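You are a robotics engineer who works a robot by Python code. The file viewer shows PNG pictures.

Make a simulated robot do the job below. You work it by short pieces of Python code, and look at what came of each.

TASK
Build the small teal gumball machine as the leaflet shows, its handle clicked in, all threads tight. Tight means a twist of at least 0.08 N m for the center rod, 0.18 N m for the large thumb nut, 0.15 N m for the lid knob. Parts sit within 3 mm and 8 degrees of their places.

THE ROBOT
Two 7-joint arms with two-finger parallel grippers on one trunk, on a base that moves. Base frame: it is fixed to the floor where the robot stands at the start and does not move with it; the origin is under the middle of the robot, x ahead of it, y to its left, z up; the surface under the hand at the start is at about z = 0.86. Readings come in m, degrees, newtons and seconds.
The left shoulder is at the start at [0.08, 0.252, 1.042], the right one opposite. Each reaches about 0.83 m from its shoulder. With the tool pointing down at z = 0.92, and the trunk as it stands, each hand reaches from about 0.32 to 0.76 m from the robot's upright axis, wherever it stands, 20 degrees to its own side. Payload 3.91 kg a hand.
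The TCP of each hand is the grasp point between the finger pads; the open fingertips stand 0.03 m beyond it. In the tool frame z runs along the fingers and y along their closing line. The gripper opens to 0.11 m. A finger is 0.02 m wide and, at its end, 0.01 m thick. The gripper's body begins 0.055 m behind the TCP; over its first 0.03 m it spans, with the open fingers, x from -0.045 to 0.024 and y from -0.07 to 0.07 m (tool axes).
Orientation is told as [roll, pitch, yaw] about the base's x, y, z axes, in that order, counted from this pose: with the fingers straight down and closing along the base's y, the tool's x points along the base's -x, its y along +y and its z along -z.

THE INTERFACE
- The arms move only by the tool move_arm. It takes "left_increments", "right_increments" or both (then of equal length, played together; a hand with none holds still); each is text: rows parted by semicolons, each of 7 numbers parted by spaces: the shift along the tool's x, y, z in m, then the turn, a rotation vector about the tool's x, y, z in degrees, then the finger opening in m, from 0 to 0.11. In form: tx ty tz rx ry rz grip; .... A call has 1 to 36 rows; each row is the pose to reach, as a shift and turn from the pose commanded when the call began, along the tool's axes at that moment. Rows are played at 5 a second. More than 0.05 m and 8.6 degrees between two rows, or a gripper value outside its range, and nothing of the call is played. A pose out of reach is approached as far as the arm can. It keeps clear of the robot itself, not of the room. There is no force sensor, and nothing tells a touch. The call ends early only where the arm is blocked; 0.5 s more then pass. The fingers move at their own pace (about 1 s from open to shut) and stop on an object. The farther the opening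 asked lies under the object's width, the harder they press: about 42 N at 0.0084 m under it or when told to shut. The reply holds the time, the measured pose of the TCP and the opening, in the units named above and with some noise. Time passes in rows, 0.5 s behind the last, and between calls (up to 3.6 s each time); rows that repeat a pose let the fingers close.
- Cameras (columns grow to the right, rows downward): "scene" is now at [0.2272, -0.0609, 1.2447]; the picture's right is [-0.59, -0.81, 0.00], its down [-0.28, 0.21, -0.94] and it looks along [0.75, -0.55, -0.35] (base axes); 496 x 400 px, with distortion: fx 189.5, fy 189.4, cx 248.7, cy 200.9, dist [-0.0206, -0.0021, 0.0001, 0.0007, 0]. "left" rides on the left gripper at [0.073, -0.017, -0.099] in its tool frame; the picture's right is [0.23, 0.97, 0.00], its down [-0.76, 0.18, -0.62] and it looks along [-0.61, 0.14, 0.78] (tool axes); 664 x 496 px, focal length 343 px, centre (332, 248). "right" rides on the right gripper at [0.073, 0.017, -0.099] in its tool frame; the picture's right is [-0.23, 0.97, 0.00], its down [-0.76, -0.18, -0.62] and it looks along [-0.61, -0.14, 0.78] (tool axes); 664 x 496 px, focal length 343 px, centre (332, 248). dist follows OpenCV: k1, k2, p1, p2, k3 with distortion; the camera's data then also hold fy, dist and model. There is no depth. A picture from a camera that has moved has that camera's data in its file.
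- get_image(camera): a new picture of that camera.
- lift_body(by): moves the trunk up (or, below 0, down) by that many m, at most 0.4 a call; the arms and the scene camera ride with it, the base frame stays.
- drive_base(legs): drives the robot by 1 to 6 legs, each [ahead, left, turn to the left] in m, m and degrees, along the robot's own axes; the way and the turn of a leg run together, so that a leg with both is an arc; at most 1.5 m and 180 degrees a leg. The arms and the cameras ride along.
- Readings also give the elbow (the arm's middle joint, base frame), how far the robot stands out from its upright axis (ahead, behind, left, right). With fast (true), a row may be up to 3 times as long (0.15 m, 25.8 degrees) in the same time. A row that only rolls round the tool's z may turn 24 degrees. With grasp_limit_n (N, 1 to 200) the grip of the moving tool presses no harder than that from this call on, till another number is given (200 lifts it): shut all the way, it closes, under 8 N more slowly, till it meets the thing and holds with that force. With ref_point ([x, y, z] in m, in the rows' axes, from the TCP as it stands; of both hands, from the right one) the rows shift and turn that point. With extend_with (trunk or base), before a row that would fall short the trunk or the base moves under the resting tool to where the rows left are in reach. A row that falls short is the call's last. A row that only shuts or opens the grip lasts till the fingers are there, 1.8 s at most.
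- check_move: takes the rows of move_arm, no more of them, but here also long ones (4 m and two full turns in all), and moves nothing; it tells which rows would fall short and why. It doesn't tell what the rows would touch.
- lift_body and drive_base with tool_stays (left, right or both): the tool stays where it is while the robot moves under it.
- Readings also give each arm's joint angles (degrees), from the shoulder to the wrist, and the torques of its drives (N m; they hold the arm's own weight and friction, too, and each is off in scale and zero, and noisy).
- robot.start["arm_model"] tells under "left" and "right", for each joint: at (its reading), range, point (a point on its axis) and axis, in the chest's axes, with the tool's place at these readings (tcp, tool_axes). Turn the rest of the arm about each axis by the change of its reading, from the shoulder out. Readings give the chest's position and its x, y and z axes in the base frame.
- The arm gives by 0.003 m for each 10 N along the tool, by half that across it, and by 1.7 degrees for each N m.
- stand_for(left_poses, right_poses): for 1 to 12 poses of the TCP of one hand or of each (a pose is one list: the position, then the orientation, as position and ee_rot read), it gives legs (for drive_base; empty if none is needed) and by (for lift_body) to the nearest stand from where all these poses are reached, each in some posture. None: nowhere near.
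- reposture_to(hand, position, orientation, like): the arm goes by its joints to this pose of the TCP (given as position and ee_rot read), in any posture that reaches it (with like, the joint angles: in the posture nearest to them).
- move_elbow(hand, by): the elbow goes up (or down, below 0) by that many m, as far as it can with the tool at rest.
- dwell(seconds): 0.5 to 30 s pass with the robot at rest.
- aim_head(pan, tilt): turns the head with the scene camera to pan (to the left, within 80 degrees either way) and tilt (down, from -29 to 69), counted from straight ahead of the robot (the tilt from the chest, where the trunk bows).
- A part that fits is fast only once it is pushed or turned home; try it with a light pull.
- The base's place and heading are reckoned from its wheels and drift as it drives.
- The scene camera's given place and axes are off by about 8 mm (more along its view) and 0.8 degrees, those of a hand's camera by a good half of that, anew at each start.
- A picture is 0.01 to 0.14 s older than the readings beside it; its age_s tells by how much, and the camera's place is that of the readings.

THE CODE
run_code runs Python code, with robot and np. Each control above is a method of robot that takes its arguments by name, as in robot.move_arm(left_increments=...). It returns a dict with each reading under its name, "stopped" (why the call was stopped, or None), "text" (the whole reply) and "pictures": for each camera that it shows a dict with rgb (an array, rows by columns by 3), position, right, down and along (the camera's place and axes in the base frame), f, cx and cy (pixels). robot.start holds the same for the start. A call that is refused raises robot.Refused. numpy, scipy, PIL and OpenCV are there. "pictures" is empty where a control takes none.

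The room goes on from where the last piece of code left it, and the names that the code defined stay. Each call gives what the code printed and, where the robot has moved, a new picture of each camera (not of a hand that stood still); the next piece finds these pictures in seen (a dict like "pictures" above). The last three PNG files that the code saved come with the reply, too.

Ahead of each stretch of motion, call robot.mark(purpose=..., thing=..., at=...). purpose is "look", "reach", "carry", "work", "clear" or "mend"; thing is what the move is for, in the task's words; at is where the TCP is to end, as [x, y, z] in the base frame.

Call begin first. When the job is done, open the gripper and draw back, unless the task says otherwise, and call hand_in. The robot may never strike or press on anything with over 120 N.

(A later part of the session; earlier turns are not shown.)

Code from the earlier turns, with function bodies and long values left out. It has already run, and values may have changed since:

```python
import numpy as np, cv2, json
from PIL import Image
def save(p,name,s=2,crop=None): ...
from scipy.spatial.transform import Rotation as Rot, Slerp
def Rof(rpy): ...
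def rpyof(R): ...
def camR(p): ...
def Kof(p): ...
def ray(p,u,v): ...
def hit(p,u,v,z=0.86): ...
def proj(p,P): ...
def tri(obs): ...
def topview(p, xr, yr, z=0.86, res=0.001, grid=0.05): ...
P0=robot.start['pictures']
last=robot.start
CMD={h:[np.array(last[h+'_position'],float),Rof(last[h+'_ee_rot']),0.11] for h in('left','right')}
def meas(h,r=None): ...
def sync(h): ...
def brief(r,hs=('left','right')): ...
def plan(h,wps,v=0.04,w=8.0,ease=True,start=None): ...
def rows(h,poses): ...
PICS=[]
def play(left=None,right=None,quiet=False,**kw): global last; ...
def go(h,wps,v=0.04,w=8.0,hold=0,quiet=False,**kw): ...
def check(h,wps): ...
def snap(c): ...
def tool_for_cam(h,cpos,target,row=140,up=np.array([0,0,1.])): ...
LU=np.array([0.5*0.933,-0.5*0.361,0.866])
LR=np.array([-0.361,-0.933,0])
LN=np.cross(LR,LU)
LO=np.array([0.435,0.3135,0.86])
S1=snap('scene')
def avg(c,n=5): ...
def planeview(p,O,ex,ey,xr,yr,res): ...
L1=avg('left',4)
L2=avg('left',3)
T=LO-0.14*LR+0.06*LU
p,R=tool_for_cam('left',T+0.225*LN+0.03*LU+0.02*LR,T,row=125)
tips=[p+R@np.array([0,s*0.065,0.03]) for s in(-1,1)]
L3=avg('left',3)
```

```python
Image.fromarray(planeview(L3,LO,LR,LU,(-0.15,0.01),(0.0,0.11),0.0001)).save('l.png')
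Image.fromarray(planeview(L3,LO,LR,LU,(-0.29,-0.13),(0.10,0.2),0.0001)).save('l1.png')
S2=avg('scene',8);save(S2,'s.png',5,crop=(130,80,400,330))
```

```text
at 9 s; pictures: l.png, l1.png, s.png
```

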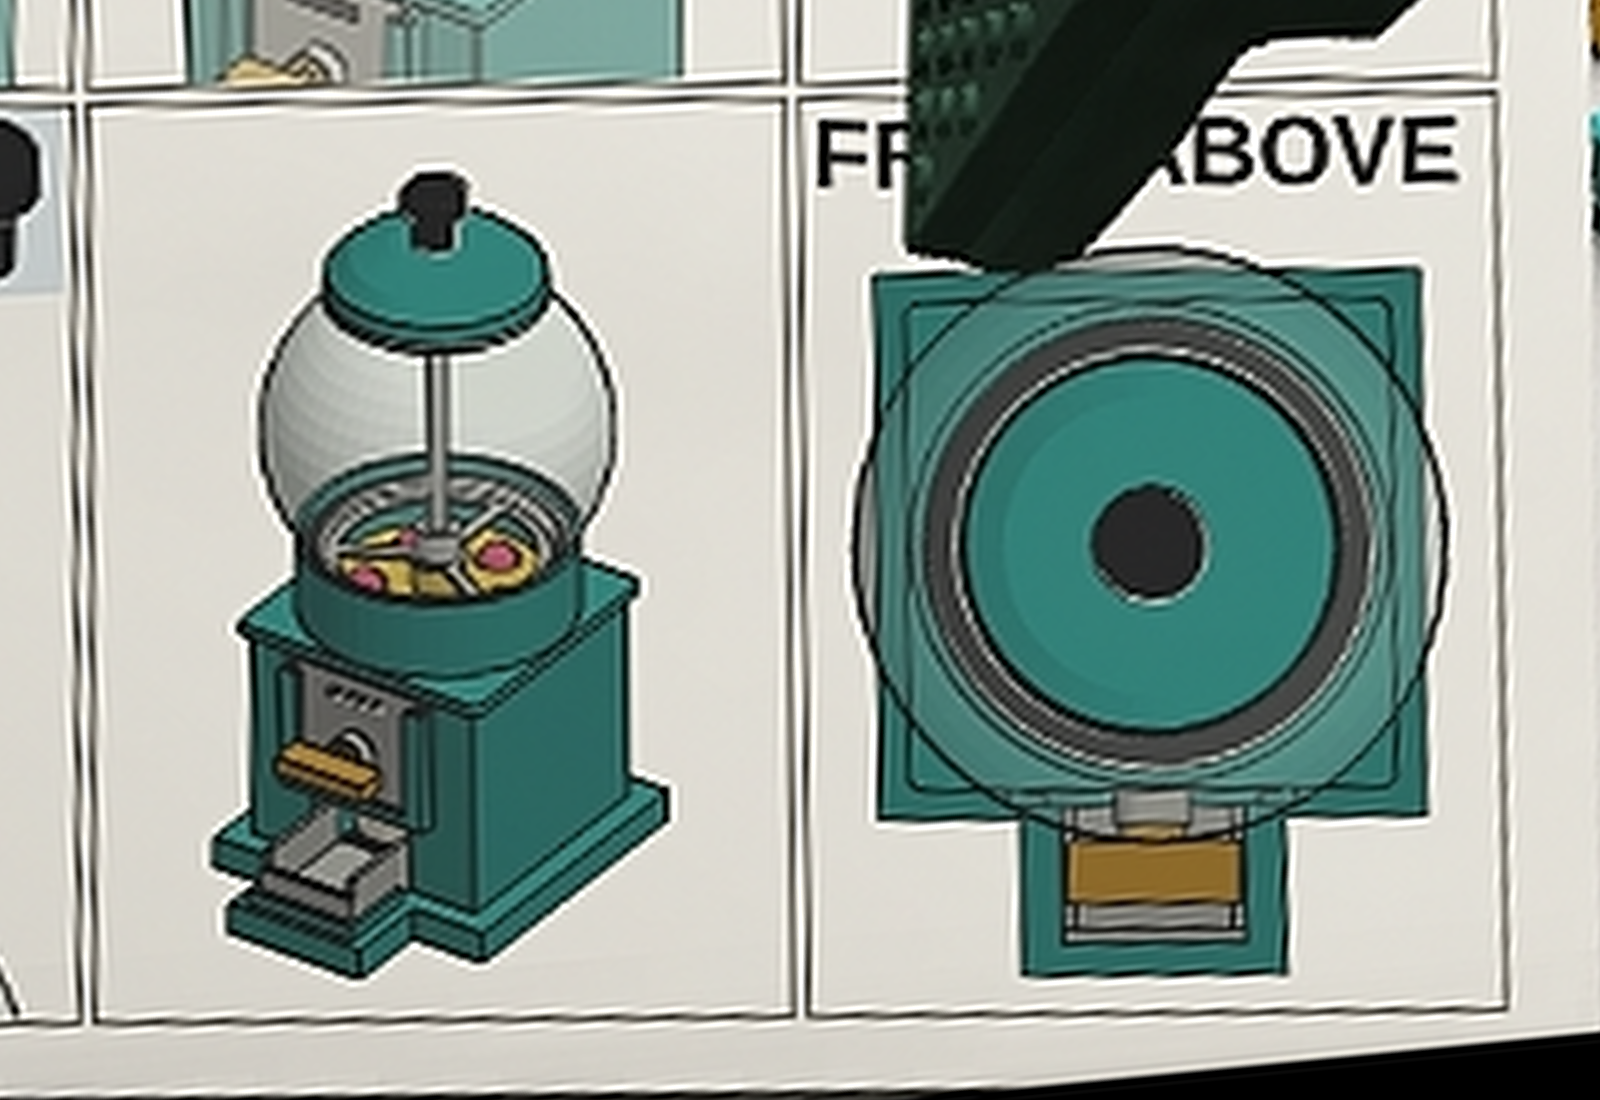

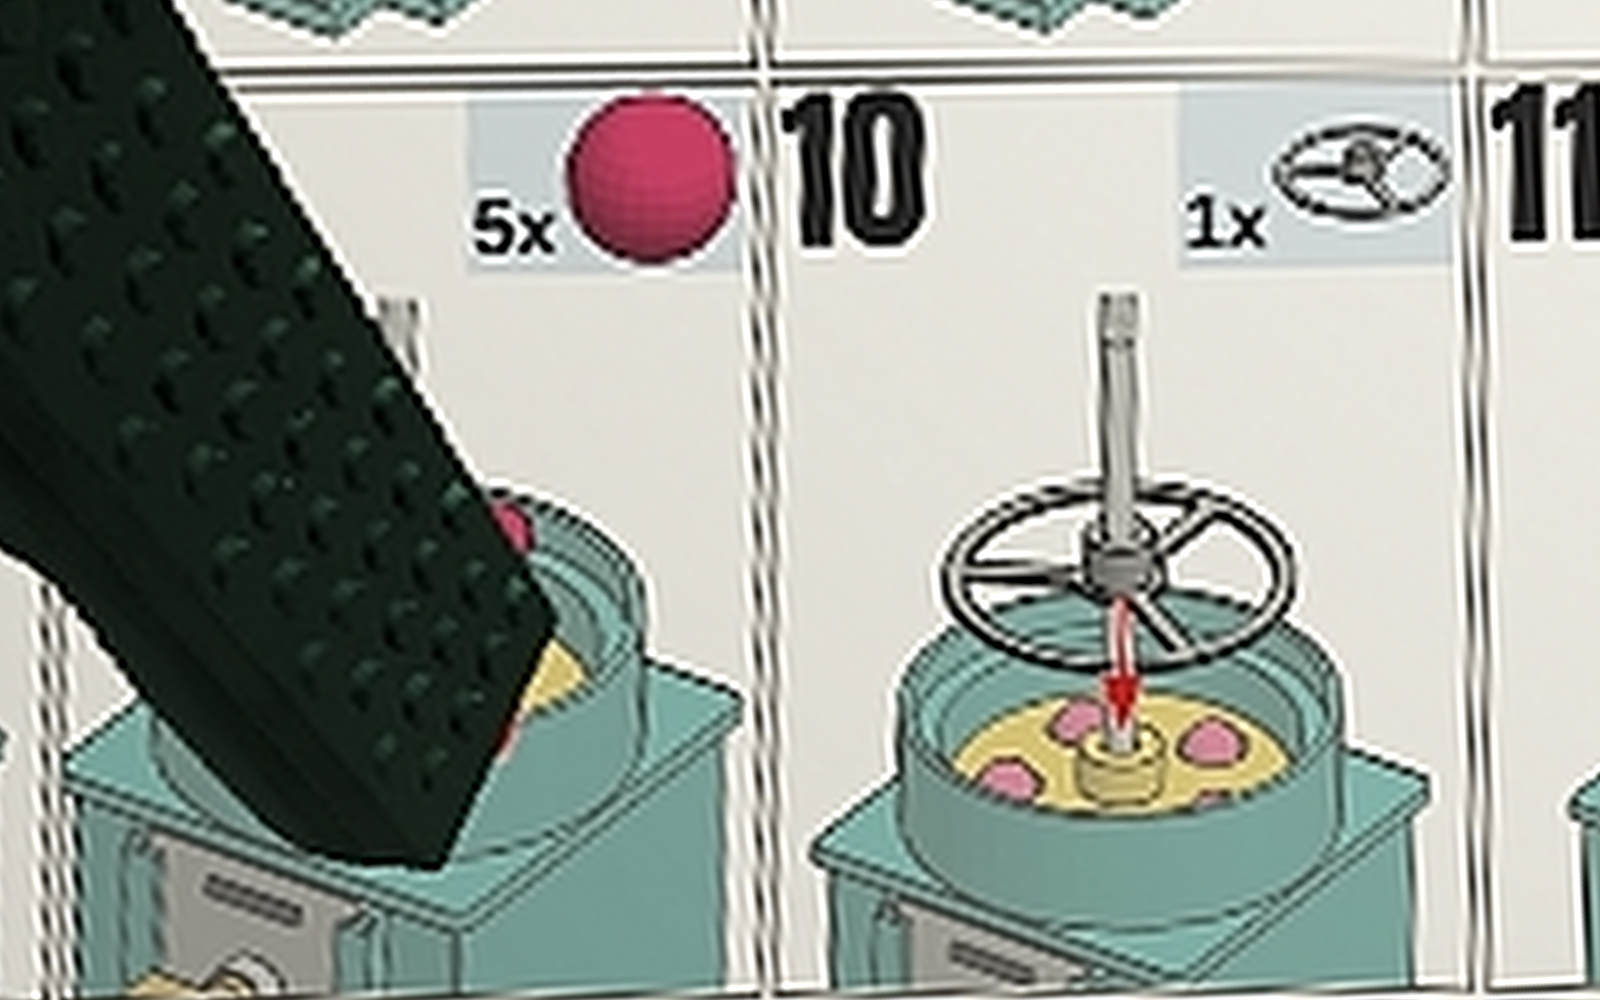

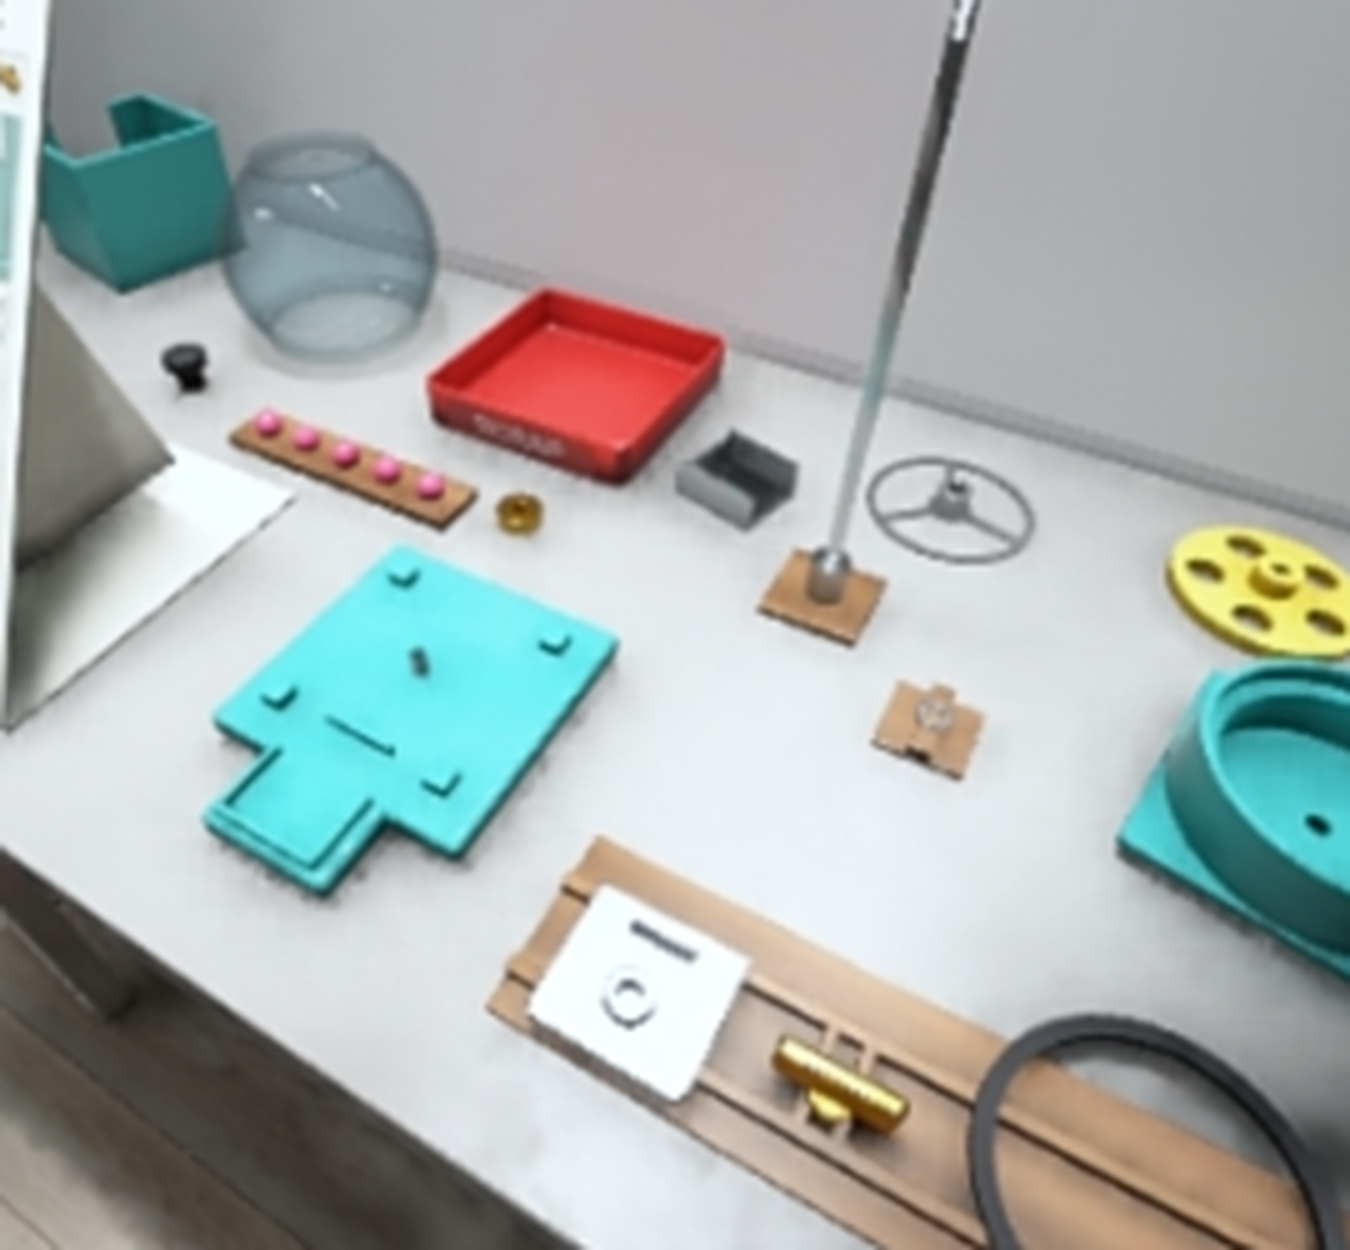

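```python
def s2(u,v): return (130+u/5-0.4,80+v/5-0.4)
for n,(u,v) in dict(stud=(422,672),body_c=(122,290),body_r=(245,245),globe=(338,330),knob=(192,385),rod=(825,595),leaf=(8,725)).items(): print(n,np.round(hit(S2,*s2(u,v)),3))
print('rod top',tri([(P0['scene'],103.6,189.6),(S1,328.6,57.5)]))
b=hit(S1,296,197,0.865);print(b)
d=ray(S1,328.6,57.5);o=S1['position'];t=np.linalg.norm(b[:2]-o[:2])/np.linalg.norm(d[:2]);print(o+d*t)
print(tri([(P0['left'],303,204),(S2,*s2(416,652))]))
AM=robot.start['arm_model']
def fk(h,q,chest=None):
    m=AM[h];R=np.eye(3);t=np.zeros(3);pts=[];axs=[]
    for i in range(7):
        a=np.array(m['axis'][i]);a=a/np.linalg.norm(a);p=np.array(m['point'][i])
        pts.append(R@p+t);axs.append(R@a)
        Ri=Rot.from_rotvec(a*np.radians(q[i]-m['at'][i])).as_matrix()
        t=R@(p-Ri@p)+t;R=R@Ri
    P=R@np.array(m['tcp'])+t;Rt=R@np.array(m['tool_axes']).T
    pts=np.array(pts);axs=np.array(axs)
    if chest is not None:
        c,Rc=chest;return Rc@P+c,Rc@Rt,pts@Rc.T+c,axs@Rc.T
    return P,Rt,pts,axs
def chestof(r=None):
    r=r or last;return np.array(r['chest position']),np.array(r['chest axes']).T
P,Rt,pts,_=fk('left',last['left_joint angles'],chestof());print(P,rpyof(Rt),last['left_position'],last['left_ee_rot']);print(pts.round(3))
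print(robot.stand_for(left_poses=[[0.85,0.43,0.96,0,0,-21],[0.497,0.131,1.2,0,0,-21]],right_poses=[[0.56,-0.425,0.89,0,0,-21],[0.497,0.131,1.15,0,0,-21]]))
```

```text
stud [0.514 0.15  0.86 ]
body_c [0.856 0.503 0.86 ]
body_r [0.949 0.442 0.86 ]
globe [0.824 0.311 0.86 ]
knob [0.736 0.382 0.86 ]
rod [ 0.602 -0.042  0.86 ]
leaf [0.449 0.33  0.86 ]
rod top (array([ 0.59504254, -0.04248946,  1.15699048]), [array([-0.5, -0.5]), array([0.2, 0.7])])
[ 0.60053429 -0.04403462  0.865     ]
[ 0.60071956 -0.04287249  1.15716324]
(array([0.45051906, 0.12488067, 0.94192517]), [array([-3.3,  4. ]), array([-1.8,  2.1])])
[0.45162896 0.45001541 1.01308194] [  8.66922087 -32.86911327 -30.45613135] [0.4511, 0.4503, 1.0131] [8.7, -32.9, -30.5]
[[0.08  0.182 1.044]
 [0.08  0.252 1.044]
 [0.073 0.351 1.043]
 [0.084 0.586 1.056]
 [0.177 0.569 1.097]
 [0.349 0.477 1.171]
 [0.379 0.469 1.125]]
{'stopped': None, 'text': 'legs: [[0.225, 0.075, 0.0], [0.0, 0.0, -15.0]]\nby: 0.2', 'legs': [[0.225, 0.075, 0.0], [0.0, 0.0, -15.0]], 'by': 0.2, 'pictures': {}}
at 9 s; pictures: scene
```

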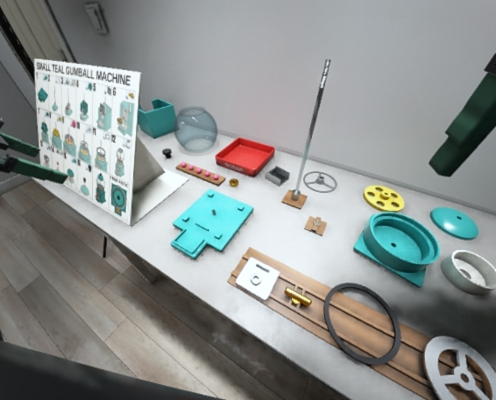

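```python
robot.mark(purpose="reach",thing="center rod",at=[0.6,-0.043,1.16])
last=robot.lift_body(by=0.2);sync('left');sync('right');brief(last);print(last['chest axes'],last['trunk travel left (down, up)'],last['stands out'],last['head pan, tilt'])
S3=avg('scene',3);print(S3['position'])
```

```text
left pos [0.4541, 0.4493, 1.211] rot [8.5, -32.4, -30.7] grip 0.1101 | err mm [0. 0. 0.] deg [0. 0. 0.]
   q [75.8, 80.5, -40.9, 108.5, 87.5, -82.1, -2.0] tau [10.13, 7.01, 8.1, 0.29, -0.05, 0.38, 0.07] elbow [0.0901, 0.5765, 1.2412]
right pos [0.3882, -0.1921, 1.3271] rot [0.0, 0.0, 0.0] grip 0.11 | err mm [0. 0. 0.] deg [0. 0. 0.]
   q [125.9, 38.6, -76.1, 98.6, -63.4, 115.1, -111.6] tau [21.75, -3.09, 6.54, 0.04, 0.09, 0.11, -0.02] elbow [0.262, -0.4383, 1.375]
t 12.4 stopped None {} chest [-0.0043, -0.0002, 1.2511] base [0.0012, 0.002, -0.1]
[[0.9839, 0.0, -0.179], [0.0, 1.0, 0.0], [0.179, 0.0, 0.9839]] [-0.503, 0.011] [0.505, 0.28, 0.646, 0.51] [9.9, 44.9]
[0.1164 0.0152 1.4268]
at 12 s; pictures: scene, right, left
```

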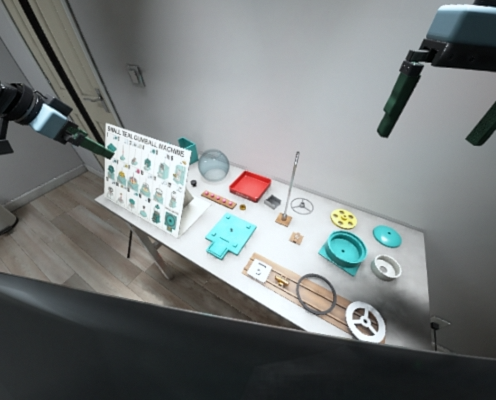

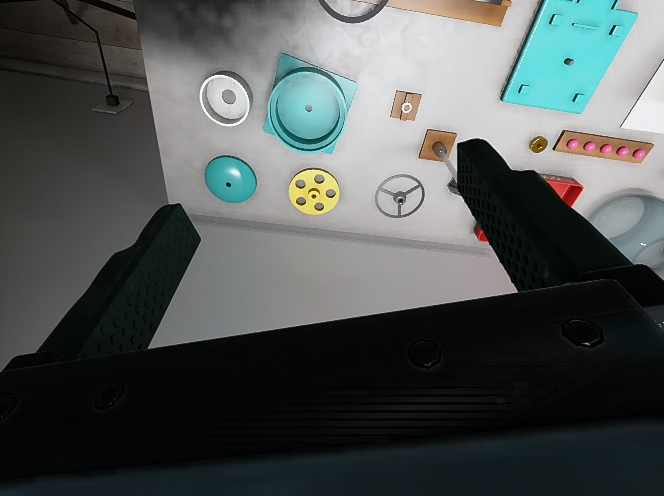

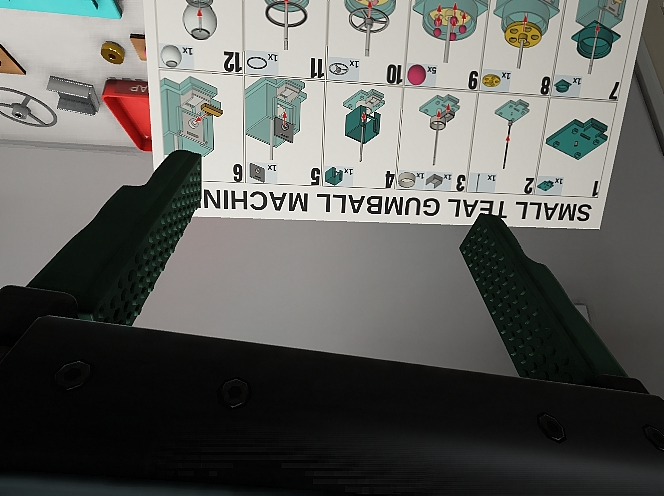

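```python
from scipy.optimize import least_squares
LIM={h:np.array(AM[h]['range']) for h in AM}
def _rod(a,th):
    K=np.array([[0,-a[2],a[1]],[a[2],0,-a[0]],[-a[1],a[0],0]]);return np.eye(3)+np.sin(th)*K+(1-np.cos(th))*K@K
_AX={h:np.array(AM[h]['axis'])/np.linalg.norm(AM[h]['axis'],axis=1)[:,None] for h in AM};_PT={h:np.array(AM[h]['point']) for h in AM}
def fk(h,q,chest):
    m=AM[h];R=chest[1].copy();t=chest[0].copy();pts=np.zeros((7,3));axs=np.zeros((7,3))
    for i in range(7):
        a=_AX[h][i];p=_PT[h][i];pts[i]=R@p+t;axs[i]=R@a
        Ri=_rod(a,np.radians(q[i]-m['at'][i]));t=R@(p-Ri@p)+t;R=R@Ri
    return R@np.array(m['tcp'])+t,R@np.array(m['tool_axes']).T,pts,axs
def ik1(h,P,R,chest,q0,it=60,center=0.0):
    q=np.array(q0,float);lo,hi=LIM[h].T;mid=(lo+hi)/2;half=(hi-lo)/2
    for k in range(it):
        p,Rt,pts,axs=fk(h,q,chest)
        e=np.r_[P-p,0.2*Rot.from_matrix(R@Rt.T).as_rotvec()]
        J=np.vstack([np.cross(axs,p-pts).T,0.2*axs.T])
        Ji=J.T@np.linalg.inv(J@J.T+1e-4*np.eye(6))
        dq=np.degrees(Ji@e)
        if center and k<it-8:
            g=-((q-mid)/half)**7/half*half.mean()*30*center
            dq+=(np.eye(7)-np.linalg.pinv(J)@J)@g
        m=np.abs(dq).max()
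        if m>15:dq*=15/m
        q=np.clip(q+dq,lo,hi)
        if not center and np.linalg.norm(e)<2e-4:break
    p,Rt,pts,axs=fk(h,q,chest)
    err=np.linalg.norm(np.r_[P-p,0.2*Rot.from_matrix(R@Rt.T).as_rotvec()])
    return q,err,pts
def ikbest(h,P,R,chest,seeds=None):
    s=1 if h=='left' else -1
    seeds=seeds or [[75,60,-50,100,90*s,-80*s,0],[100,40,-70,90,-60 if s<0 else 120,110*-s,-100*-s],[30,30,-20,90,0,-60,0],[30,30,-20,90,0,60,0],[60,50,-60,80,-90,80,0],[60,50,-60,80,90,-80,0]]
    best=None
    for q0 in seeds:
        q,e,pts=ik1(h,np.array(P,float),R,chest,q0,it=45,center=1.0)
        mg=np.minimum(q-LIM[h][:,0],LIM[h][:,1]-q).min()
        sc=mg if e<1e-3 else -e*1000
        if best is None or sc>best[0]:best=(sc,q,pts)
    return best
CH=chestof()
keys=[('right','rodpick',(0.577,0.176,1.14),(0,0,0)),('right','rodplace',(0.417,0.30,1.14),(0,0,60)),('right','chute',(0.63,0.23,0.89),(0,-15,0)),
('right','cup',(0.51,-0.195,0.89),(0,-45,0)),('right','cuptop',(0.41,0.29,1.21),(0,-45,60)),('right','cuplow',(0.41,0.29,0.91),(0,-45,60)),
('right','wheel',(0.66,-0.04,0.89),(0,-45,0)),('right','lid',(0.675,-0.196,0.89),(0,-10,0)),
('right','platepick',(0.35,0.138,0.895),(0,45,0)),('right','plateplace',(0.34,0.30,0.97),(0,-45,0)),('right','handleplace',(0.30,0.30,0.95),(0,-45,0)),('right','gasket',(0.353,-0.025,0.9),(0,0,0)),
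('left','body',(0.64,0.76,0.96),(0,0,45)),('left','globe',(0.66,0.585,0.99),(0,0,45)),('left','knob',(0.55,0.62,0.9),(0,0,90)),('left','top',(0.417,0.30,1.2),(0,0,0))]
for u0,w0 in[(0.03,0.2),(0.08,0.2),(0.08,0.3),(0.12,0.25)]:
    print(u0,w0,[(n,int(ikbest(h,np.array(P)-[u0,w0,0],Rof(e),CH)[0])) for h,n,P,e in keys])
```

```text
0.03 0.2 [('rodpick', 26), ('rodplace', 19), ('chute', 12), ('cup', 35), ('cuptop', 26), ('cuplow', 35), ('wheel', 56), ('lid', 24), ('platepick', 26), ('plateplace', 8), ('handleplace', 8), ('gasket', 18), ('body', -26), ('globe', 29), ('knob', 40), ('top', 27)]
0.08 0.2 [('rodpick', 29), ('rodplace', 20), ('chute', 22), ('cup', 26), ('cuptop', 18), ('cuplow', 28), ('wheel', 51), ('lid', 44), ('platepick', 30), ('plateplace', 6), ('handleplace', 7), ('gasket', 9), ('body', 28), ('globe', 32), ('knob', 40), ('top', 26)]
0.08 0.3 [('rodpick', 28), ('rodplace', 32), ('chute', 38), ('cup', 37), ('cuptop', 7), ('cuplow', 17), ('wheel', 53), ('lid', 37), ('platepick', 28), ('plateplace', 10), ('handleplace', 10), ('gasket', 10), ('body', 34), ('globe', 33), ('knob', 39), ('top', 30)]
0.12 0.25 [('rodpick', 30), ('rodplace', 28), ('chute', 34), ('cup', 25), ('cuptop', 6), ('cuplow', 16), ('wheel', 42), ('lid', 44), ('platepick', 31), ('plateplace', 10), ('handleplace', 14), ('gasket', 2), ('body', 35), ('globe', 33), ('knob', 39), ('top', 24)]
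at 12 s; pictures: none, as the robot has not moved
```

```python
for u0,w0 in[(0.0,0.22),(0.04,0.22),(0.08,0.22)]:
    print('---',u0,w0)
    o=np.array([u0,w0,0])
    check('right',[((0.45,-0.15,1.1),(0,0,0)),(np.array([0.35,0.138,0.895])-o,(0,45,0)),(np.array([0.36,0.2,1.0])-o,(0,0,20)),(np.array([0.34,0.30,0.97])-o,(0,-45,0)),(np.array([0.30,0.30,0.94])-o,(0,-45,0))])
```

```text
--- 0.0 0.22
every row is in reach
--- 0.04 0.22
every row is in reach
--- 0.08 0.22
right hand would fall short: row 5 (row 5: the arm would meet the robot's body; short by 0.049 m and 0.0 degrees; no clear posture reaches the last pose from here; it does with the base -0.071 m ahead and 0.071 to the left; it does with the tool turned by [0.0, 15.0, 0.0] degrees about the base axes; with extend_with the robot looks for a place from which the rows are in reach)
at 12 s; pictures: scene
```

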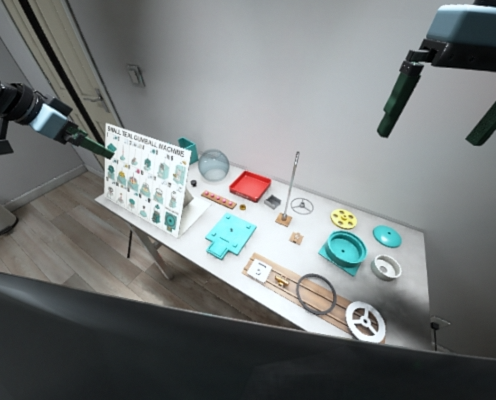

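```python
robot.mark(purpose="reach",thing="center rod",at=[0.6,-0.043,1.16])
last=robot.drive_base(legs=[[0.083,0.238,-20]]);print(last['text'][-330:])
# work frame W: base frame turned by -20 deg (u ahead over the table, w to the left)
TW=Rot.from_euler('z',-20,degrees=True).as_matrix()
def meas(h,r=None):
    r=r or last
    return TW.T@np.array(r[h+'_position'],float),TW.T@Rof(r[h+'_ee_rot'])
def picW(p):
    p=dict(p)
    for k in('position','right','down','along'):p[k]=TW.T@np.array(p[k])
    return p
def chestof(r=None):
    r=r or last;return TW.T@np.array(r['chest position']),TW.T@np.array(r['chest axes']).T
def mark(purpose,thing,at): robot.mark(purpose=purpose,thing=thing,at=[round(float(x),4) for x in TW@np.array(at,float)])
def brief(r,hs=('left','right')):
    for h in hs:
        p,R=meas(h,r)
        print(h,'W pos',p.round(4),'rot',rpyof(R).round(1),'grip',r[h+'_grip_width'],'| err mm',np.round((p-CMD[h][0])*1000,1),'deg',np.round(Rot.from_matrix(R@CMD[h][1].T).as_rotvec(degrees=True),2))
        print('   q',r[h+'_joint angles'],'tau',r[h+'_joint torques'],'elbow',(TW.T@np.array(r[h+'_elbow'])).round(3))
    known=('stopped','text','time_s','pictures','trunk travel left (down, up)','robot x, y, heading','stands out','chest position','chest axes','head pan, tilt')
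    extra={k:v for k,v in r.items() if k not in known and not any(k==h+'_'+s for h in('left','right') for s in('position','ee_rot','grip_width','joint angles','joint torques','elbow'))}
    print('t',r['time_s'],'stopped',r['stopped'],extra,'chest',chestof(r)[0].round(3),'base',r.get('robot x, y, heading'))
rr=robot.get_image(camera='right');print([k for k in rr])
def snap(c): return picW(robot.get_image(camera=c)['pictures'][c])
sync('left');sync('right');brief(last)
```

```text
right_elbow: [0.2154, -0.2872, 1.3765]
trunk travel left (down, up): [-0.502, 0.013]
robot x, y, heading: [0.1181, 0.215, -20.3]
stands out: [0.503, 0.28, 0.646, 0.51]
chest position: [0.1128, 0.2161, 1.2528]
chest axes: [[0.9244, -0.3376, -0.1775], [0.3431, 0.9393, 0.0003], [0.1666, -0.0612, 0.9841]]
head pan, tilt: [9.9, 44.9]
['stopped', 'text', 'taken', 'pictures']
left W pos [0.4891 0.6908 1.2122] rot [  8.8 -32.6 -30.8] grip 0.1101 | err mm [0. 0. 0.] deg [0. 0. 0.]
   q [75.8, 80.7, -40.9, 108.7, 87.6, -82.0, -2.0] tau [9.5, 6.91, 7.99, 0.37, -0.12, 0.58, 0.05] elbow [0.128 0.821 1.239]
right W pos [0.4227 0.0468 1.3294] rot [-0.1  0.   0.1] grip 0.11 | err mm [0. 0. 0.] deg [0. 0. 0.]
   q [126.1, 38.6, -76.0, 98.4, -63.3, 115.2, -111.5] tau [21.46, -2.47, 6.29, -0.33, -0.01, -0.08, -0.09] elbow [ 0.301 -0.196  1.376]
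t 15.2 stopped None {} chest [0.032 0.242 1.253] base [0.1181, 0.215, -20.3]
at 15 s; pictures: scene, right, left
```

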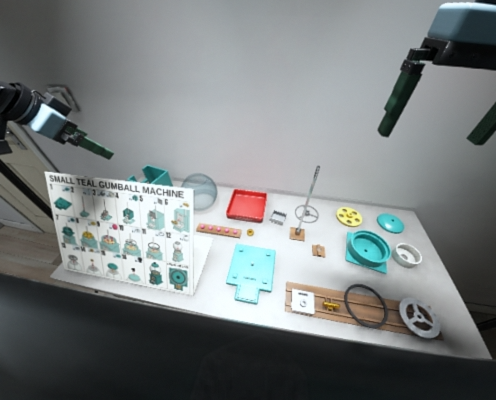

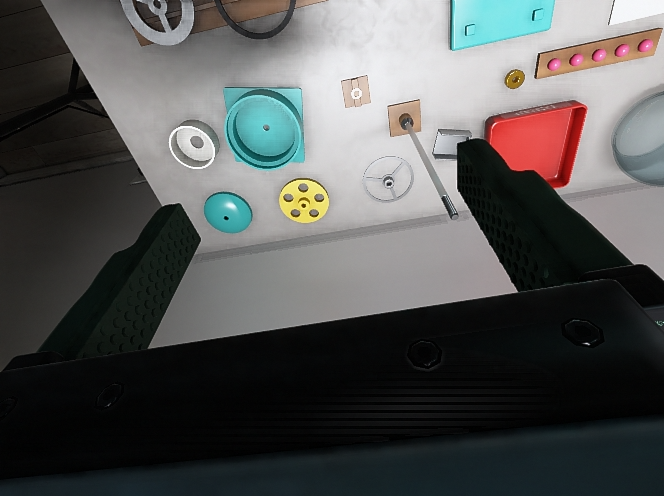

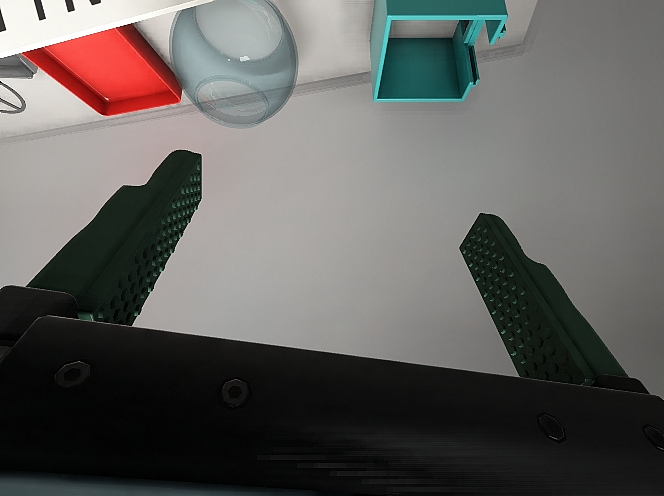

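```python
V={}
def shot(name,c,n=3):
    p=avg(c,n);p['cam']=c
    if c!='scene':p['tool']=meas(c);p['grip']=last[c+'_grip_width']
    V[name]=p;return p
shot('l0','left');shot('r0','right');shot('s0','scene')
print(tri([(V['r0'],453.5,216.5),(V['s0'],318.2,166.5)]),hit(V['r0'],406,121,0.865))
mark("reach","center rod",[0.575,0.17,1.15])
play(left=plan('left',[((0.45,0.42,1.21),(0,0,-10),0.11)]),right=plan('right',[((0.52,0.135,1.24),(0,0,0),0.08)]))
shot('l1','left');shot('r1','right')
for n in('l0','l1','r0','r1'):
    p=V[n];P,R=p['tool'];print(n,(R.T@(p['position']-P)).round(4),Rot.from_matrix(R.T@camR(p)).as_rotvec(degrees=True).round(2))
```

```text
(array([0.56697509, 0.14600891, 1.14829555]), [array([8.4, 6.2]), array([2.3, 3.3])]) [0.55972888 0.13920917 0.865     ]
left W pos [0.4499 0.4209 1.2094] rot [  0.    0.1 -10.3] grip 0.1101 | err mm [-0.1  0.9 -0.6] deg [ 0.02  0.1  -0.3 ]
   q [113.7, 40.3, -81.5, 106.3, 105.4, -103.5, 58.5] tau [15.44, -1.43, 7.64, -1.47, 0.05, -0.13, 0.07] elbow [0.318 0.686 1.319]
right W pos [0.5215 0.1373 1.2414] rot [-0.1 -0.2 -0.2] grip 0.08 | err mm [1.5 2.3 1.4] deg [-0.1 -0.2 -0.2]
   q [123.7, 22.3, -94.0, 81.3, -69.3, 98.3, -120.3] tau [25.74, -0.92, 7.0, -0.28, -0.07, -0.15, -0.04] elbow [ 0.343 -0.109  1.375]
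t 17.2 stopped None {"left joints allow a turn about the tool's z of": [230.0, -120.0], "right joints allow a turn about the tool's z of": [310.0, -50.0]} chest [0.031 0.242 1.253] base [0.1184, 0.2153, -20.3]
l0 [ 0.0742 -0.0167 -0.0989] [-32.47 -25.77  73.83]
l1 [ 0.074  -0.0183 -0.0973] [-32.52 -25.76  73.67]
r0 [ 0.0725  0.0176 -0.0998] [-27.54 -34.54  98.87]
r1 [ 0.0736  0.0176 -0.0992] [-27.42 -34.55  98.54]
at 17 s; pictures: scene, right, left
```

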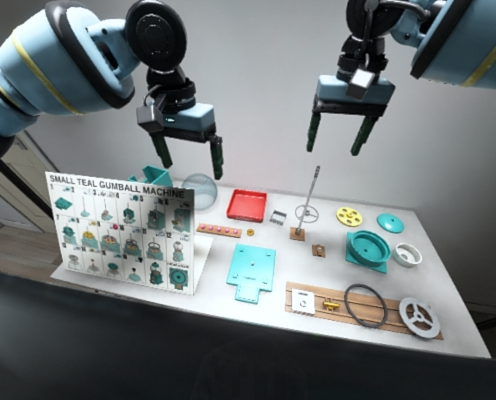

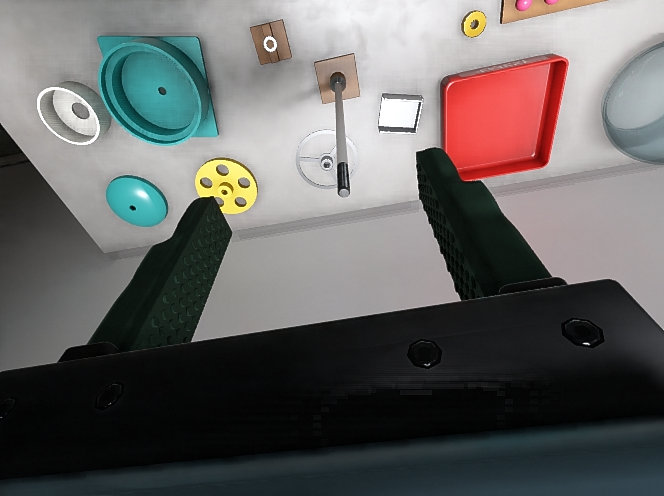

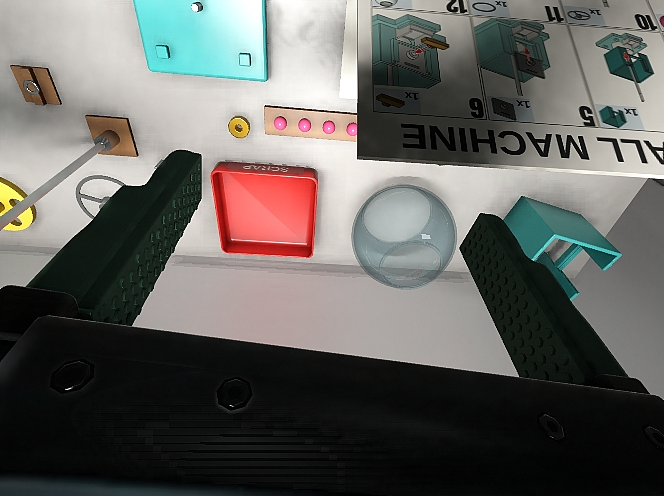

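```python
for i in range(3):
    r=robot.get_image(camera='right');p=picW(r['pictures']['right']);print(r['text'],p['position'].round(4),p['along'].round(4))
p=picW(last['pictures']['right']) if 'right' in last['pictures'] else None
print(list(last['pictures']),V['r1']['position'].round(4),V['r1']['along'].round(4), p and (p['position'].round(4),p['along'].round(4)))
last=robot.dwell(seconds=0.5);brief(last)
for c in('left','right'):
    p=snap(c);P,R=meas(c);print(c,(R.T@(p['position']-P)).round(4),Rot.from_matrix(R.T@camR(p)).as_rotvec(degrees=True).round(2))
```

```text
taken [0.4476 0.1553 1.3403] [ 0.6099 -0.1441 -0.7792]
taken [0.4476 0.1553 1.3403] [ 0.6099 -0.1441 -0.7792]
taken [0.4476 0.1553 1.3403] [ 0.6099 -0.1441 -0.7792]
[] [0.4476 0.1553 1.3403] [ 0.6099 -0.1441 -0.7792] None
left W pos [0.4503 0.4209 1.2079] rot [  0.1   0.2 -10.2] grip 0.1101 | err mm [ 0.3  0.9 -2.1] deg [ 0.13  0.18 -0.2 ]
   q [113.7, 40.3, -81.4, 106.2, 105.4, -103.7, 58.4] tau [15.63, -0.01, 8.01, -1.07, 0.03, -0.03, -0.01] elbow [0.318 0.686 1.319]
right W pos [0.5215 0.1373 1.2409] rot [-0.1 -0.2 -0.2] grip 0.08 | err mm [1.5 2.3 0.9] deg [-0.1 -0.2 -0.2]
   q [123.7, 22.3, -94.0, 81.3, -69.3, 98.3, -120.3] tau [27.38, 0.55, 6.94, 0.19, 0.04, 0.03, 0.02] elbow [ 0.343 -0.109  1.375]
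t 17.7 stopped None {} chest [0.031 0.242 1.253] base [0.1184, 0.2153, -20.3]
left [ 0.0738 -0.0164 -0.0991] [-32.51 -25.74  73.71]
right [ 0.0735  0.0175 -0.0992] [-27.38 -34.52  98.54]
at 18 s; pictures: scene
```

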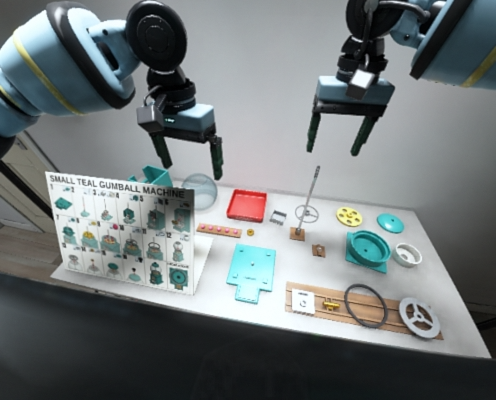

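```python
for c,n in(('left','l1'),('right','r1')):
    p=snap(c);print(c,V[n]['position'].round(4),p['position'].round(4),V[n]['along'].round(4),p['along'].round(4))
    a=cv2.cvtColor(V[n]['rgb'],cv2.COLOR_RGB2GRAY).astype(np.float32)[:140];b=cv2.cvtColor(p['rgb'],cv2.COLOR_RGB2GRAY).astype(np.float32)[:140]
    print('  image shift',cv2.phaseCorrelate(a,b))
    for r in(PICS[-1],last):
        P,R,_,_=fk(c,r[c+'_joint angles'],chestof(r));Pm,Rm=meas(c,r);print('  fk-read mm',((P-Pm)*1000).round(1),Rot.from_matrix(R@Rm.T).as_rotvec(degrees=True).round(2),'cam in fk tool',(R.T@(p['position']-P)).round(4))
print(PICS[-1]['pictures'].keys())
```

```text
left [0.3739 0.4161 1.3068] [0.3751 0.4176 1.3072] [ 0.621   0.0321 -0.7832] [ 0.6196  0.0347 -0.7841]
  image shift ((-1.1443074903849606, 0.7965598904447688), 0.942486876970456)
  fk-read mm [ 0.3 -0.9 -1.7] [-0.02  0.01  0.11] cam in fk tool [ 0.0737 -0.0157 -0.0994]
  fk-read mm [ 0.3 -0.4 -0. ] [-0.05 -0.   -0.02] cam in fk tool [ 0.0741 -0.0162 -0.0991]
right [0.4476 0.1553 1.3403] [0.4477 0.1553 1.3398] [ 0.6099 -0.1441 -0.7792] [ 0.6094 -0.1441 -0.7796]
  image shift ((0.5845095212399656, 0.4626882037051985), 0.9738432427394538)
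  fk-read mm [-0.2 -0.3 -0.7] [-0.09 -0.03  0.15] cam in fk tool [ 0.0732  0.0178 -0.0995]
  fk-read mm [-0.  -0.4 -0.7] [-0.08  0.01  0.14] cam in fk tool [ 0.0735  0.0179 -0.0999]
dict_keys([])
at 18 s; pictures: none, as the robot has not moved
```

```python
def gray(p): return cv2.cvtColor(p['rgb'],cv2.COLOR_RGB2GRAY)
for c,n in(('left','l1'),('right','r1')):
    a=V[n];b=avg(c,3)
    m=np.zeros((496,664),np.uint8);m[5:140,5:350 if c=='left' else 660]=255
    if c=='left': m[140:260,215:330]=255
    pts=cv2.goodFeaturesToTrack(gray(a),80,0.05,8,mask=m)
    q,st,_=cv2.calcOpticalFlowPyrLK(gray(a),gray(b),pts,None,winSize=(15,15),maxLevel=1)
    pts=pts[:,0];q=q[:,0];X=np.array([hit(a,u,v,0.865) for u,v in pts])
    print(c,'observed',np.median(q-pts,0),'by camera place',np.median(proj(b,X)-pts,0))
    P1,R1=a['tool'];P2,R2=meas(c);b2=dict(b);dR=R2@R1.T
    b2['position']=P2+dR@(a['position']-P1)
    print('   by TCP reading',np.median(proj(b2,X)-pts,0))
```

```text
left observed [-1.5527496  1.1746826] by camera place [-2.18013355 -0.48483349]
   by TCP reading [-1.04433642  0.54209979]
right observed [0.1563263  0.46764374] by camera place [0.0929611  0.24198318]
   by TCP reading [0.06686453 0.36300926]
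at 18 s; pictures: none, as the robot has not moved
```

```python
shot('l1','left');shot('r1','right')
def zoom(p,cx,cy,hw=40,hh=None,s=8,pts=None,lines=None,gamma=1.0,tick=10):
    hh=hh or hw
    im=p['rgb'];x0=int(round(cx-hw));y0=int(round(cy-hh))
    M=np.array([[s,0,-x0*s],[0,s,-y0*s]],float)
    o=cv2.warpAffine(im,M,(2*hw*s,2*hh*s),flags=cv2.INTER_CUBIC)
    if gamma!=1:o=(255*(o/255.)**gamma).astype(np.uint8)
    o=np.ascontiguousarray(o)
    for x in range((x0//tick+1)*tick,x0+2*hw,tick):
        cv2.line(o,((x-x0)*s,0),((x-x0)*s,8),(255,0,0),1);cv2.putText(o,str(x),((x-x0)*s-12,20),0,0.4,(255,0,0),1)
    for y in range((y0//tick+1)*tick,y0+2*hh,tick):
        cv2.line(o,(0,(y-y0)*s),(8,(y-y0)*s),(255,0,0),1);cv2.putText(o,str(y),(10,(y-y0)*s+4),0,0.4,(255,0,0),1)
    cols=[(255,0,255),(0,200,0),(255,128,0),(0,100,255),(255,0,0),(200,200,0)]
    if pts is not None:
        for u,v in np.atleast_2d(pts): cv2.drawMarker(o,(int(round((u-x0)*s)),int(round((v-y0)*s))),(255,0,255),cv2.MARKER_CROSS,9,1)
    for i,L in enumerate(lines or []):
        L=np.array(L);L=L[L[:,0]>-5e3]
        if len(L)>1:cv2.polylines(o,[np.round((L-[x0,y0])*s*16).astype(np.int32)],False,cols[i%6],1,cv2.LINE_AA,4)
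    return o
def sheet(ims,name,cols=None):
    cols=cols or len(ims);H=max(i.shape[0] for i in ims);W=max(i.shape[1] for i in ims)
    rws=(len(ims)+cols-1)//cols;o=np.full((rws*(H+4),cols*(W+4),3),128,np.uint8)
    for k,i in enumerate(ims):o[(k//cols)*(H+4):(k//cols)*(H+4)+i.shape[0],(k%cols)*(W+4):(k%cols)*(W+4)+i.shape[1]]=i
    Image.fromarray(o).save(name)
def tipbox(p,sgn):
    P,R=p['tool'];g=p['grip']/2
    return proj(p,[P+R@np.array([x,sgn*y,z]) for x,y,z in[(0.01,g,0.0),(0.01,g,0.03),(-0.01,g,0.03),(-0.01,g,0.0)]]),proj(p,[P+R@np.array([x,sgn*y,z]) for x,y,z in[(0.01,g,0.03),(0.01,g+0.01,0.03),(0.01,g+0.01,0.0)]])
ims=[]
for n in('r0','r1','l1'):
    for sg in(-1,1):
        L=tipbox(V[n],sg);c=L[0].mean(0);ims.append(zoom(V[n],c[0],c[1]-10,45,55,4,lines=L,gamma=0.45,tick=20))
sheet([ims[i] for i in(0,2,4,1,3,5)],'a.png',3)
```

```text
at 18 s; pictures: a.png
```

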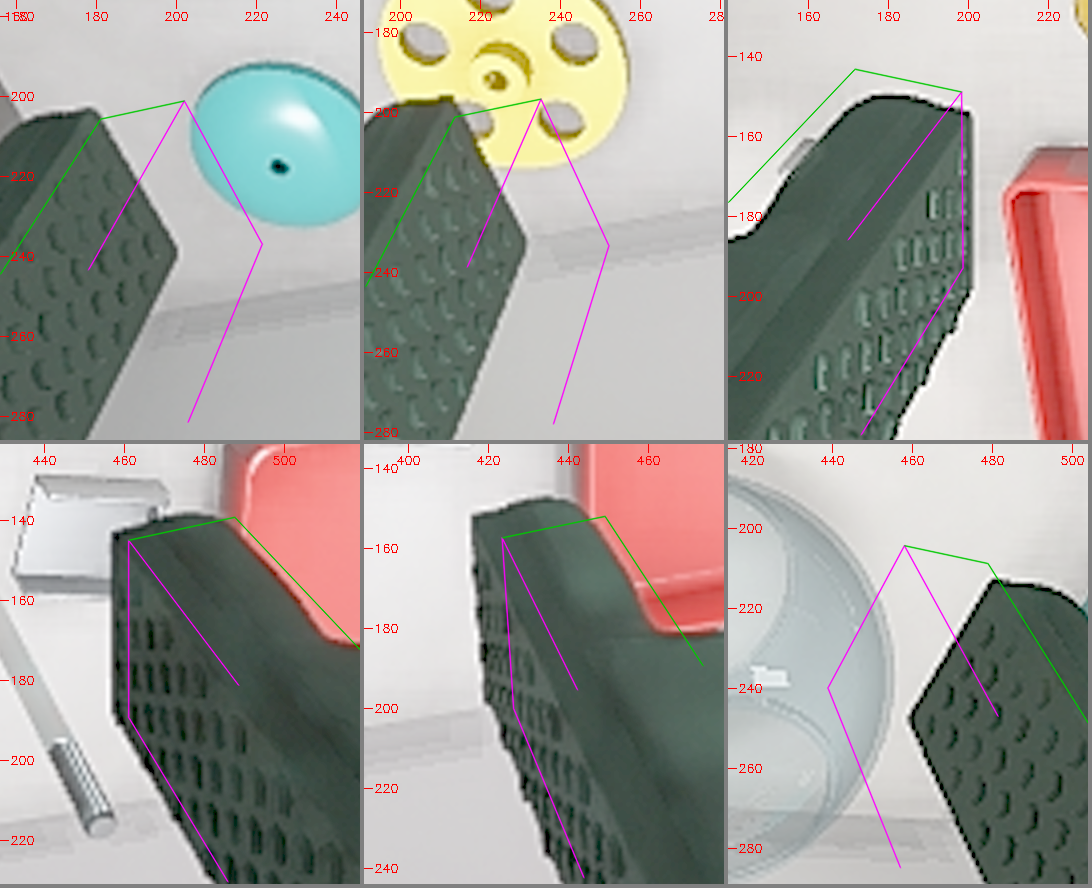

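```python
print(hit(V['l1'],196,6,0.88))
wp=[((0.39,0.34,1.15),(0,0,-5),0.11),((0.33,0.30,1.05),(0,-3,0),0.10)]
check('left',wp+[((0.30,0.275,0.95),(0,-25,0)),((0.315,0.275,0.89),(0,-25,0))])
mark("reach","base plate",[0.32,0.275,0.89])
go('left',wp)
def settle(t=0.5):
    global last
    last=robot.dwell(seconds=t);return last
def cit(c):
    p=snap(c);P,R=meas(c);print(c,'cam in tool',(R.T@(p['position']-P)).round(4),Rot.from_matrix(R.T@camR(p)).as_rotvec(degrees=True).round(2),'tcp',P.round(4),'cam',p['position'].round(4))
cit('left');settle();cit('left');cit('right');shot('l2','left')
```

```text
[0.40599005 0.28181371 0.88      ]
every row is in reach
left W pos [0.3315 0.2997 1.0513] rot [-0.  -2.9 -0.1] grip 0.1005 | err mm [ 1.5 -0.3  1.3] deg [ 0.   0.1 -0.1]
   q [102.4, 24.5, -93.5, 128.5, 87.1, -87.5, 104.0] tau [14.39, 0.16, 7.38, 0.11, 0.01, -0.04, -0.04] elbow [0.365 0.604 1.256]
t 20.0 stopped None {"left joints allow a turn about the tool's z of": [270.0, -70.0]} chest [0.033 0.242 1.251] base [0.1184, 0.2153, -20.3]
left cam in tool [ 0.0727 -0.0177 -0.0982] [-32.58 -25.72  73.75] tcp [0.3315 0.2997 1.0513] cam [0.2539 0.2821 1.1457]
left cam in tool [ 0.0726 -0.0175 -0.0982] [-32.5  -25.77  73.74] tcp [0.3315 0.2996 1.0513] cam [0.2541 0.282  1.1457]
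right cam in tool [ 0.0736  0.0176 -0.0993] [-27.39 -34.52  98.54] tcp [0.5216 0.1373 1.2409] cam [0.4477 0.1553 1.3399]
at 20 s; pictures: scene, left
```

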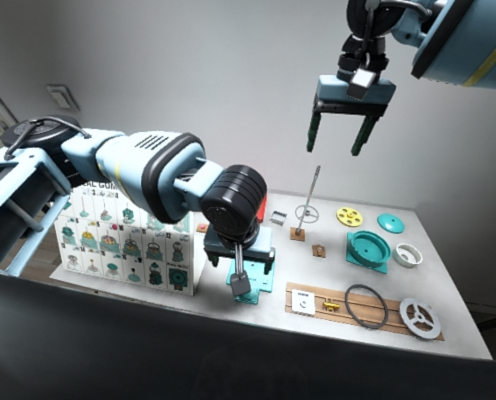

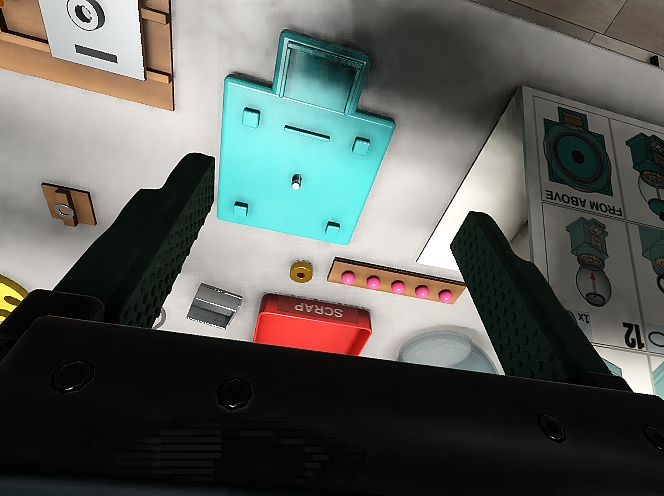

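```python
for n,p,c,r in(('pl',P0['left'],'left',robot.start),('pr',P0['right'],'right',robot.start),('L1',L1,'left',PICS[0]),('L2',L2,'left',PICS[1]),('L3',L3,'left',PICS[2])):
    q=picW(p);q['cam']=c;q['tool']=meas(c,r);q['grip']=0.11;q['pre']=True;V[n]=q
def selfmask(p):
    # True where the scene is seen (not the gripper)
    m=np.full((496,664),255,np.uint8);g=p['grip'];d=(0.11-g)/0.03
    polys=[[(0,372),(640,268),(664,280),(664,496),(0,496)],[(186+34*d,196-7*d),(208+34*d,240-7*d),(150+50*d,365),(0,380),(100+34*d,255),(155+34*d,198-7*d)],[(450-41*d,135+7*d),(492-41*d,132+7*d),(545-41*d,165+7*d),(640-50*d,262),(520-60*d,300),(450-41*d,195+7*d)]]
    for P in polys:
        P=np.array(P,float)
        if p['cam']=='left':P[:,0]=668-P[:,0];P[:,1]+=10
        cv2.fillPoly(m,[P.astype(np.int32)],0)
    m[:2]=0;m[:,:2]=0;m[:,-2:]=0
    return m
def patch(p,X,ex,ey,half,res):
    g=np.arange(-half,half+1)*res;A,B=np.meshgrid(g,g);P=X+A.reshape(-1,1)*ex+B.reshape(-1,1)*ey
    uv=proj(p,P).astype(np.float32);u=uv[:,0].reshape(A.shape);v=uv[:,1].reshape(A.shape)
    if 'mask' not in p:p['mask']=selfmask(p)
    if 'log' not in p:
        L=np.log(p['rgb'].astype(np.float32)+20);p['log']=cv2.GaussianBlur(L,(0,0),0.8)-cv2.GaussianBlur(L,(0,0),6)
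    return cv2.remap(p['log'],u,v,cv2.INTER_LINEAR),cv2.remap(p['mask'],u,v,cv2.INTER_NEAREST,borderValue=0)
def match(a,Xa,b,Xb,ex,ey,res,half=14,search=20):
    A,ma=patch(a,Xa,ex,ey,half,res)
    if ma.min()==0:return None
    B,mb=patch(b,Xb,ex,ey,half+search,res)
    if mb[half+search,half+search]==0:return None
    c=cv2.matchTemplate(B,A,cv2.TM_CCOEFF_NORMED);_,mx,_,(i,j)=cv2.minMaxLoc(c)
    if mx<0.72 or min(i,j)<1 or max(i,j)>=2*search or mb[j:j+2*half+1,i:i+2*half+1].min()==0:return None
    dx=0.5*(c[j,i-1]-c[j,i+1])/(c[j,i-1]-2*c[j,i]+c[j,i+1]);dy=0.5*(c[j-1,i]-c[j+1,i])/(c[j-1,i]-2*c[j,i]+c[j+1,i])
    return proj(b,Xb+(i+dx-search)*res*ex+(j+dy-search)*res*ey)[0],mx
ODO=np.array([-0.007,-0.017,0])  # first guess: same point after the drive minus before
print(hit(V['pl'],303,208,0.872),hit(V['l2'],296,185,0.872),hit(V['l1'],196,6,0.88))
LOw,LRw,LUw,LNw=[TW.T@x for x in(LO,LR,LU,LN)]
print(LOw,hit(V['l2'],523,85.5))
for n in('pl','l1','l2','r0','pr'):
    p=V[n];hsv=cv2.cvtColor(p['rgb'],cv2.COLOR_RGB2HSV);m=((hsv[...,0]>155)&(hsv[...,0]<174)&(hsv[...,1]>90)&(hsv[...,2]>80)).astype(np.uint8)
    k,lab,st,ce=cv2.connectedComponentsWithStats(m);print(n,[hit(p,*c,0.872)[:2].round(4).tolist() for c,s in zip(ce[1:],st[1:]) if 25<s[4]<400])
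```

```text
[0.4190469  0.29227697 0.872     ] [0.42242681 0.28442711 0.872     ] [0.40599005 0.28181371 0.88      ]
[0.30154298 0.4433724  0.86      ] [0.30079465 0.44262388 0.86      ]
pl [[0.5284, 0.3674], [0.5292, 0.3979], [0.5297, 0.4284], [0.5299, 0.4581], [0.5303, 0.4885]]
l1 [[0.3958, 0.7718], [0.5243, 0.3591], [0.5253, 0.3897], [0.5263, 0.4204], [0.5273, 0.4507]]
l2 [[0.5303, 0.3617], [0.5311, 0.3926], [0.532, 0.4233], [0.5328, 0.4538], [0.5334, 0.4846]]
r0 [[0.5278, 0.4777], [0.527, 0.4473], [0.5259, 0.4167], [0.5249, 0.3865], [0.5239, 0.3561]]
pr [[0.5283, 0.3671]]
at 20 s; pictures: none, as the robot has not moved
```

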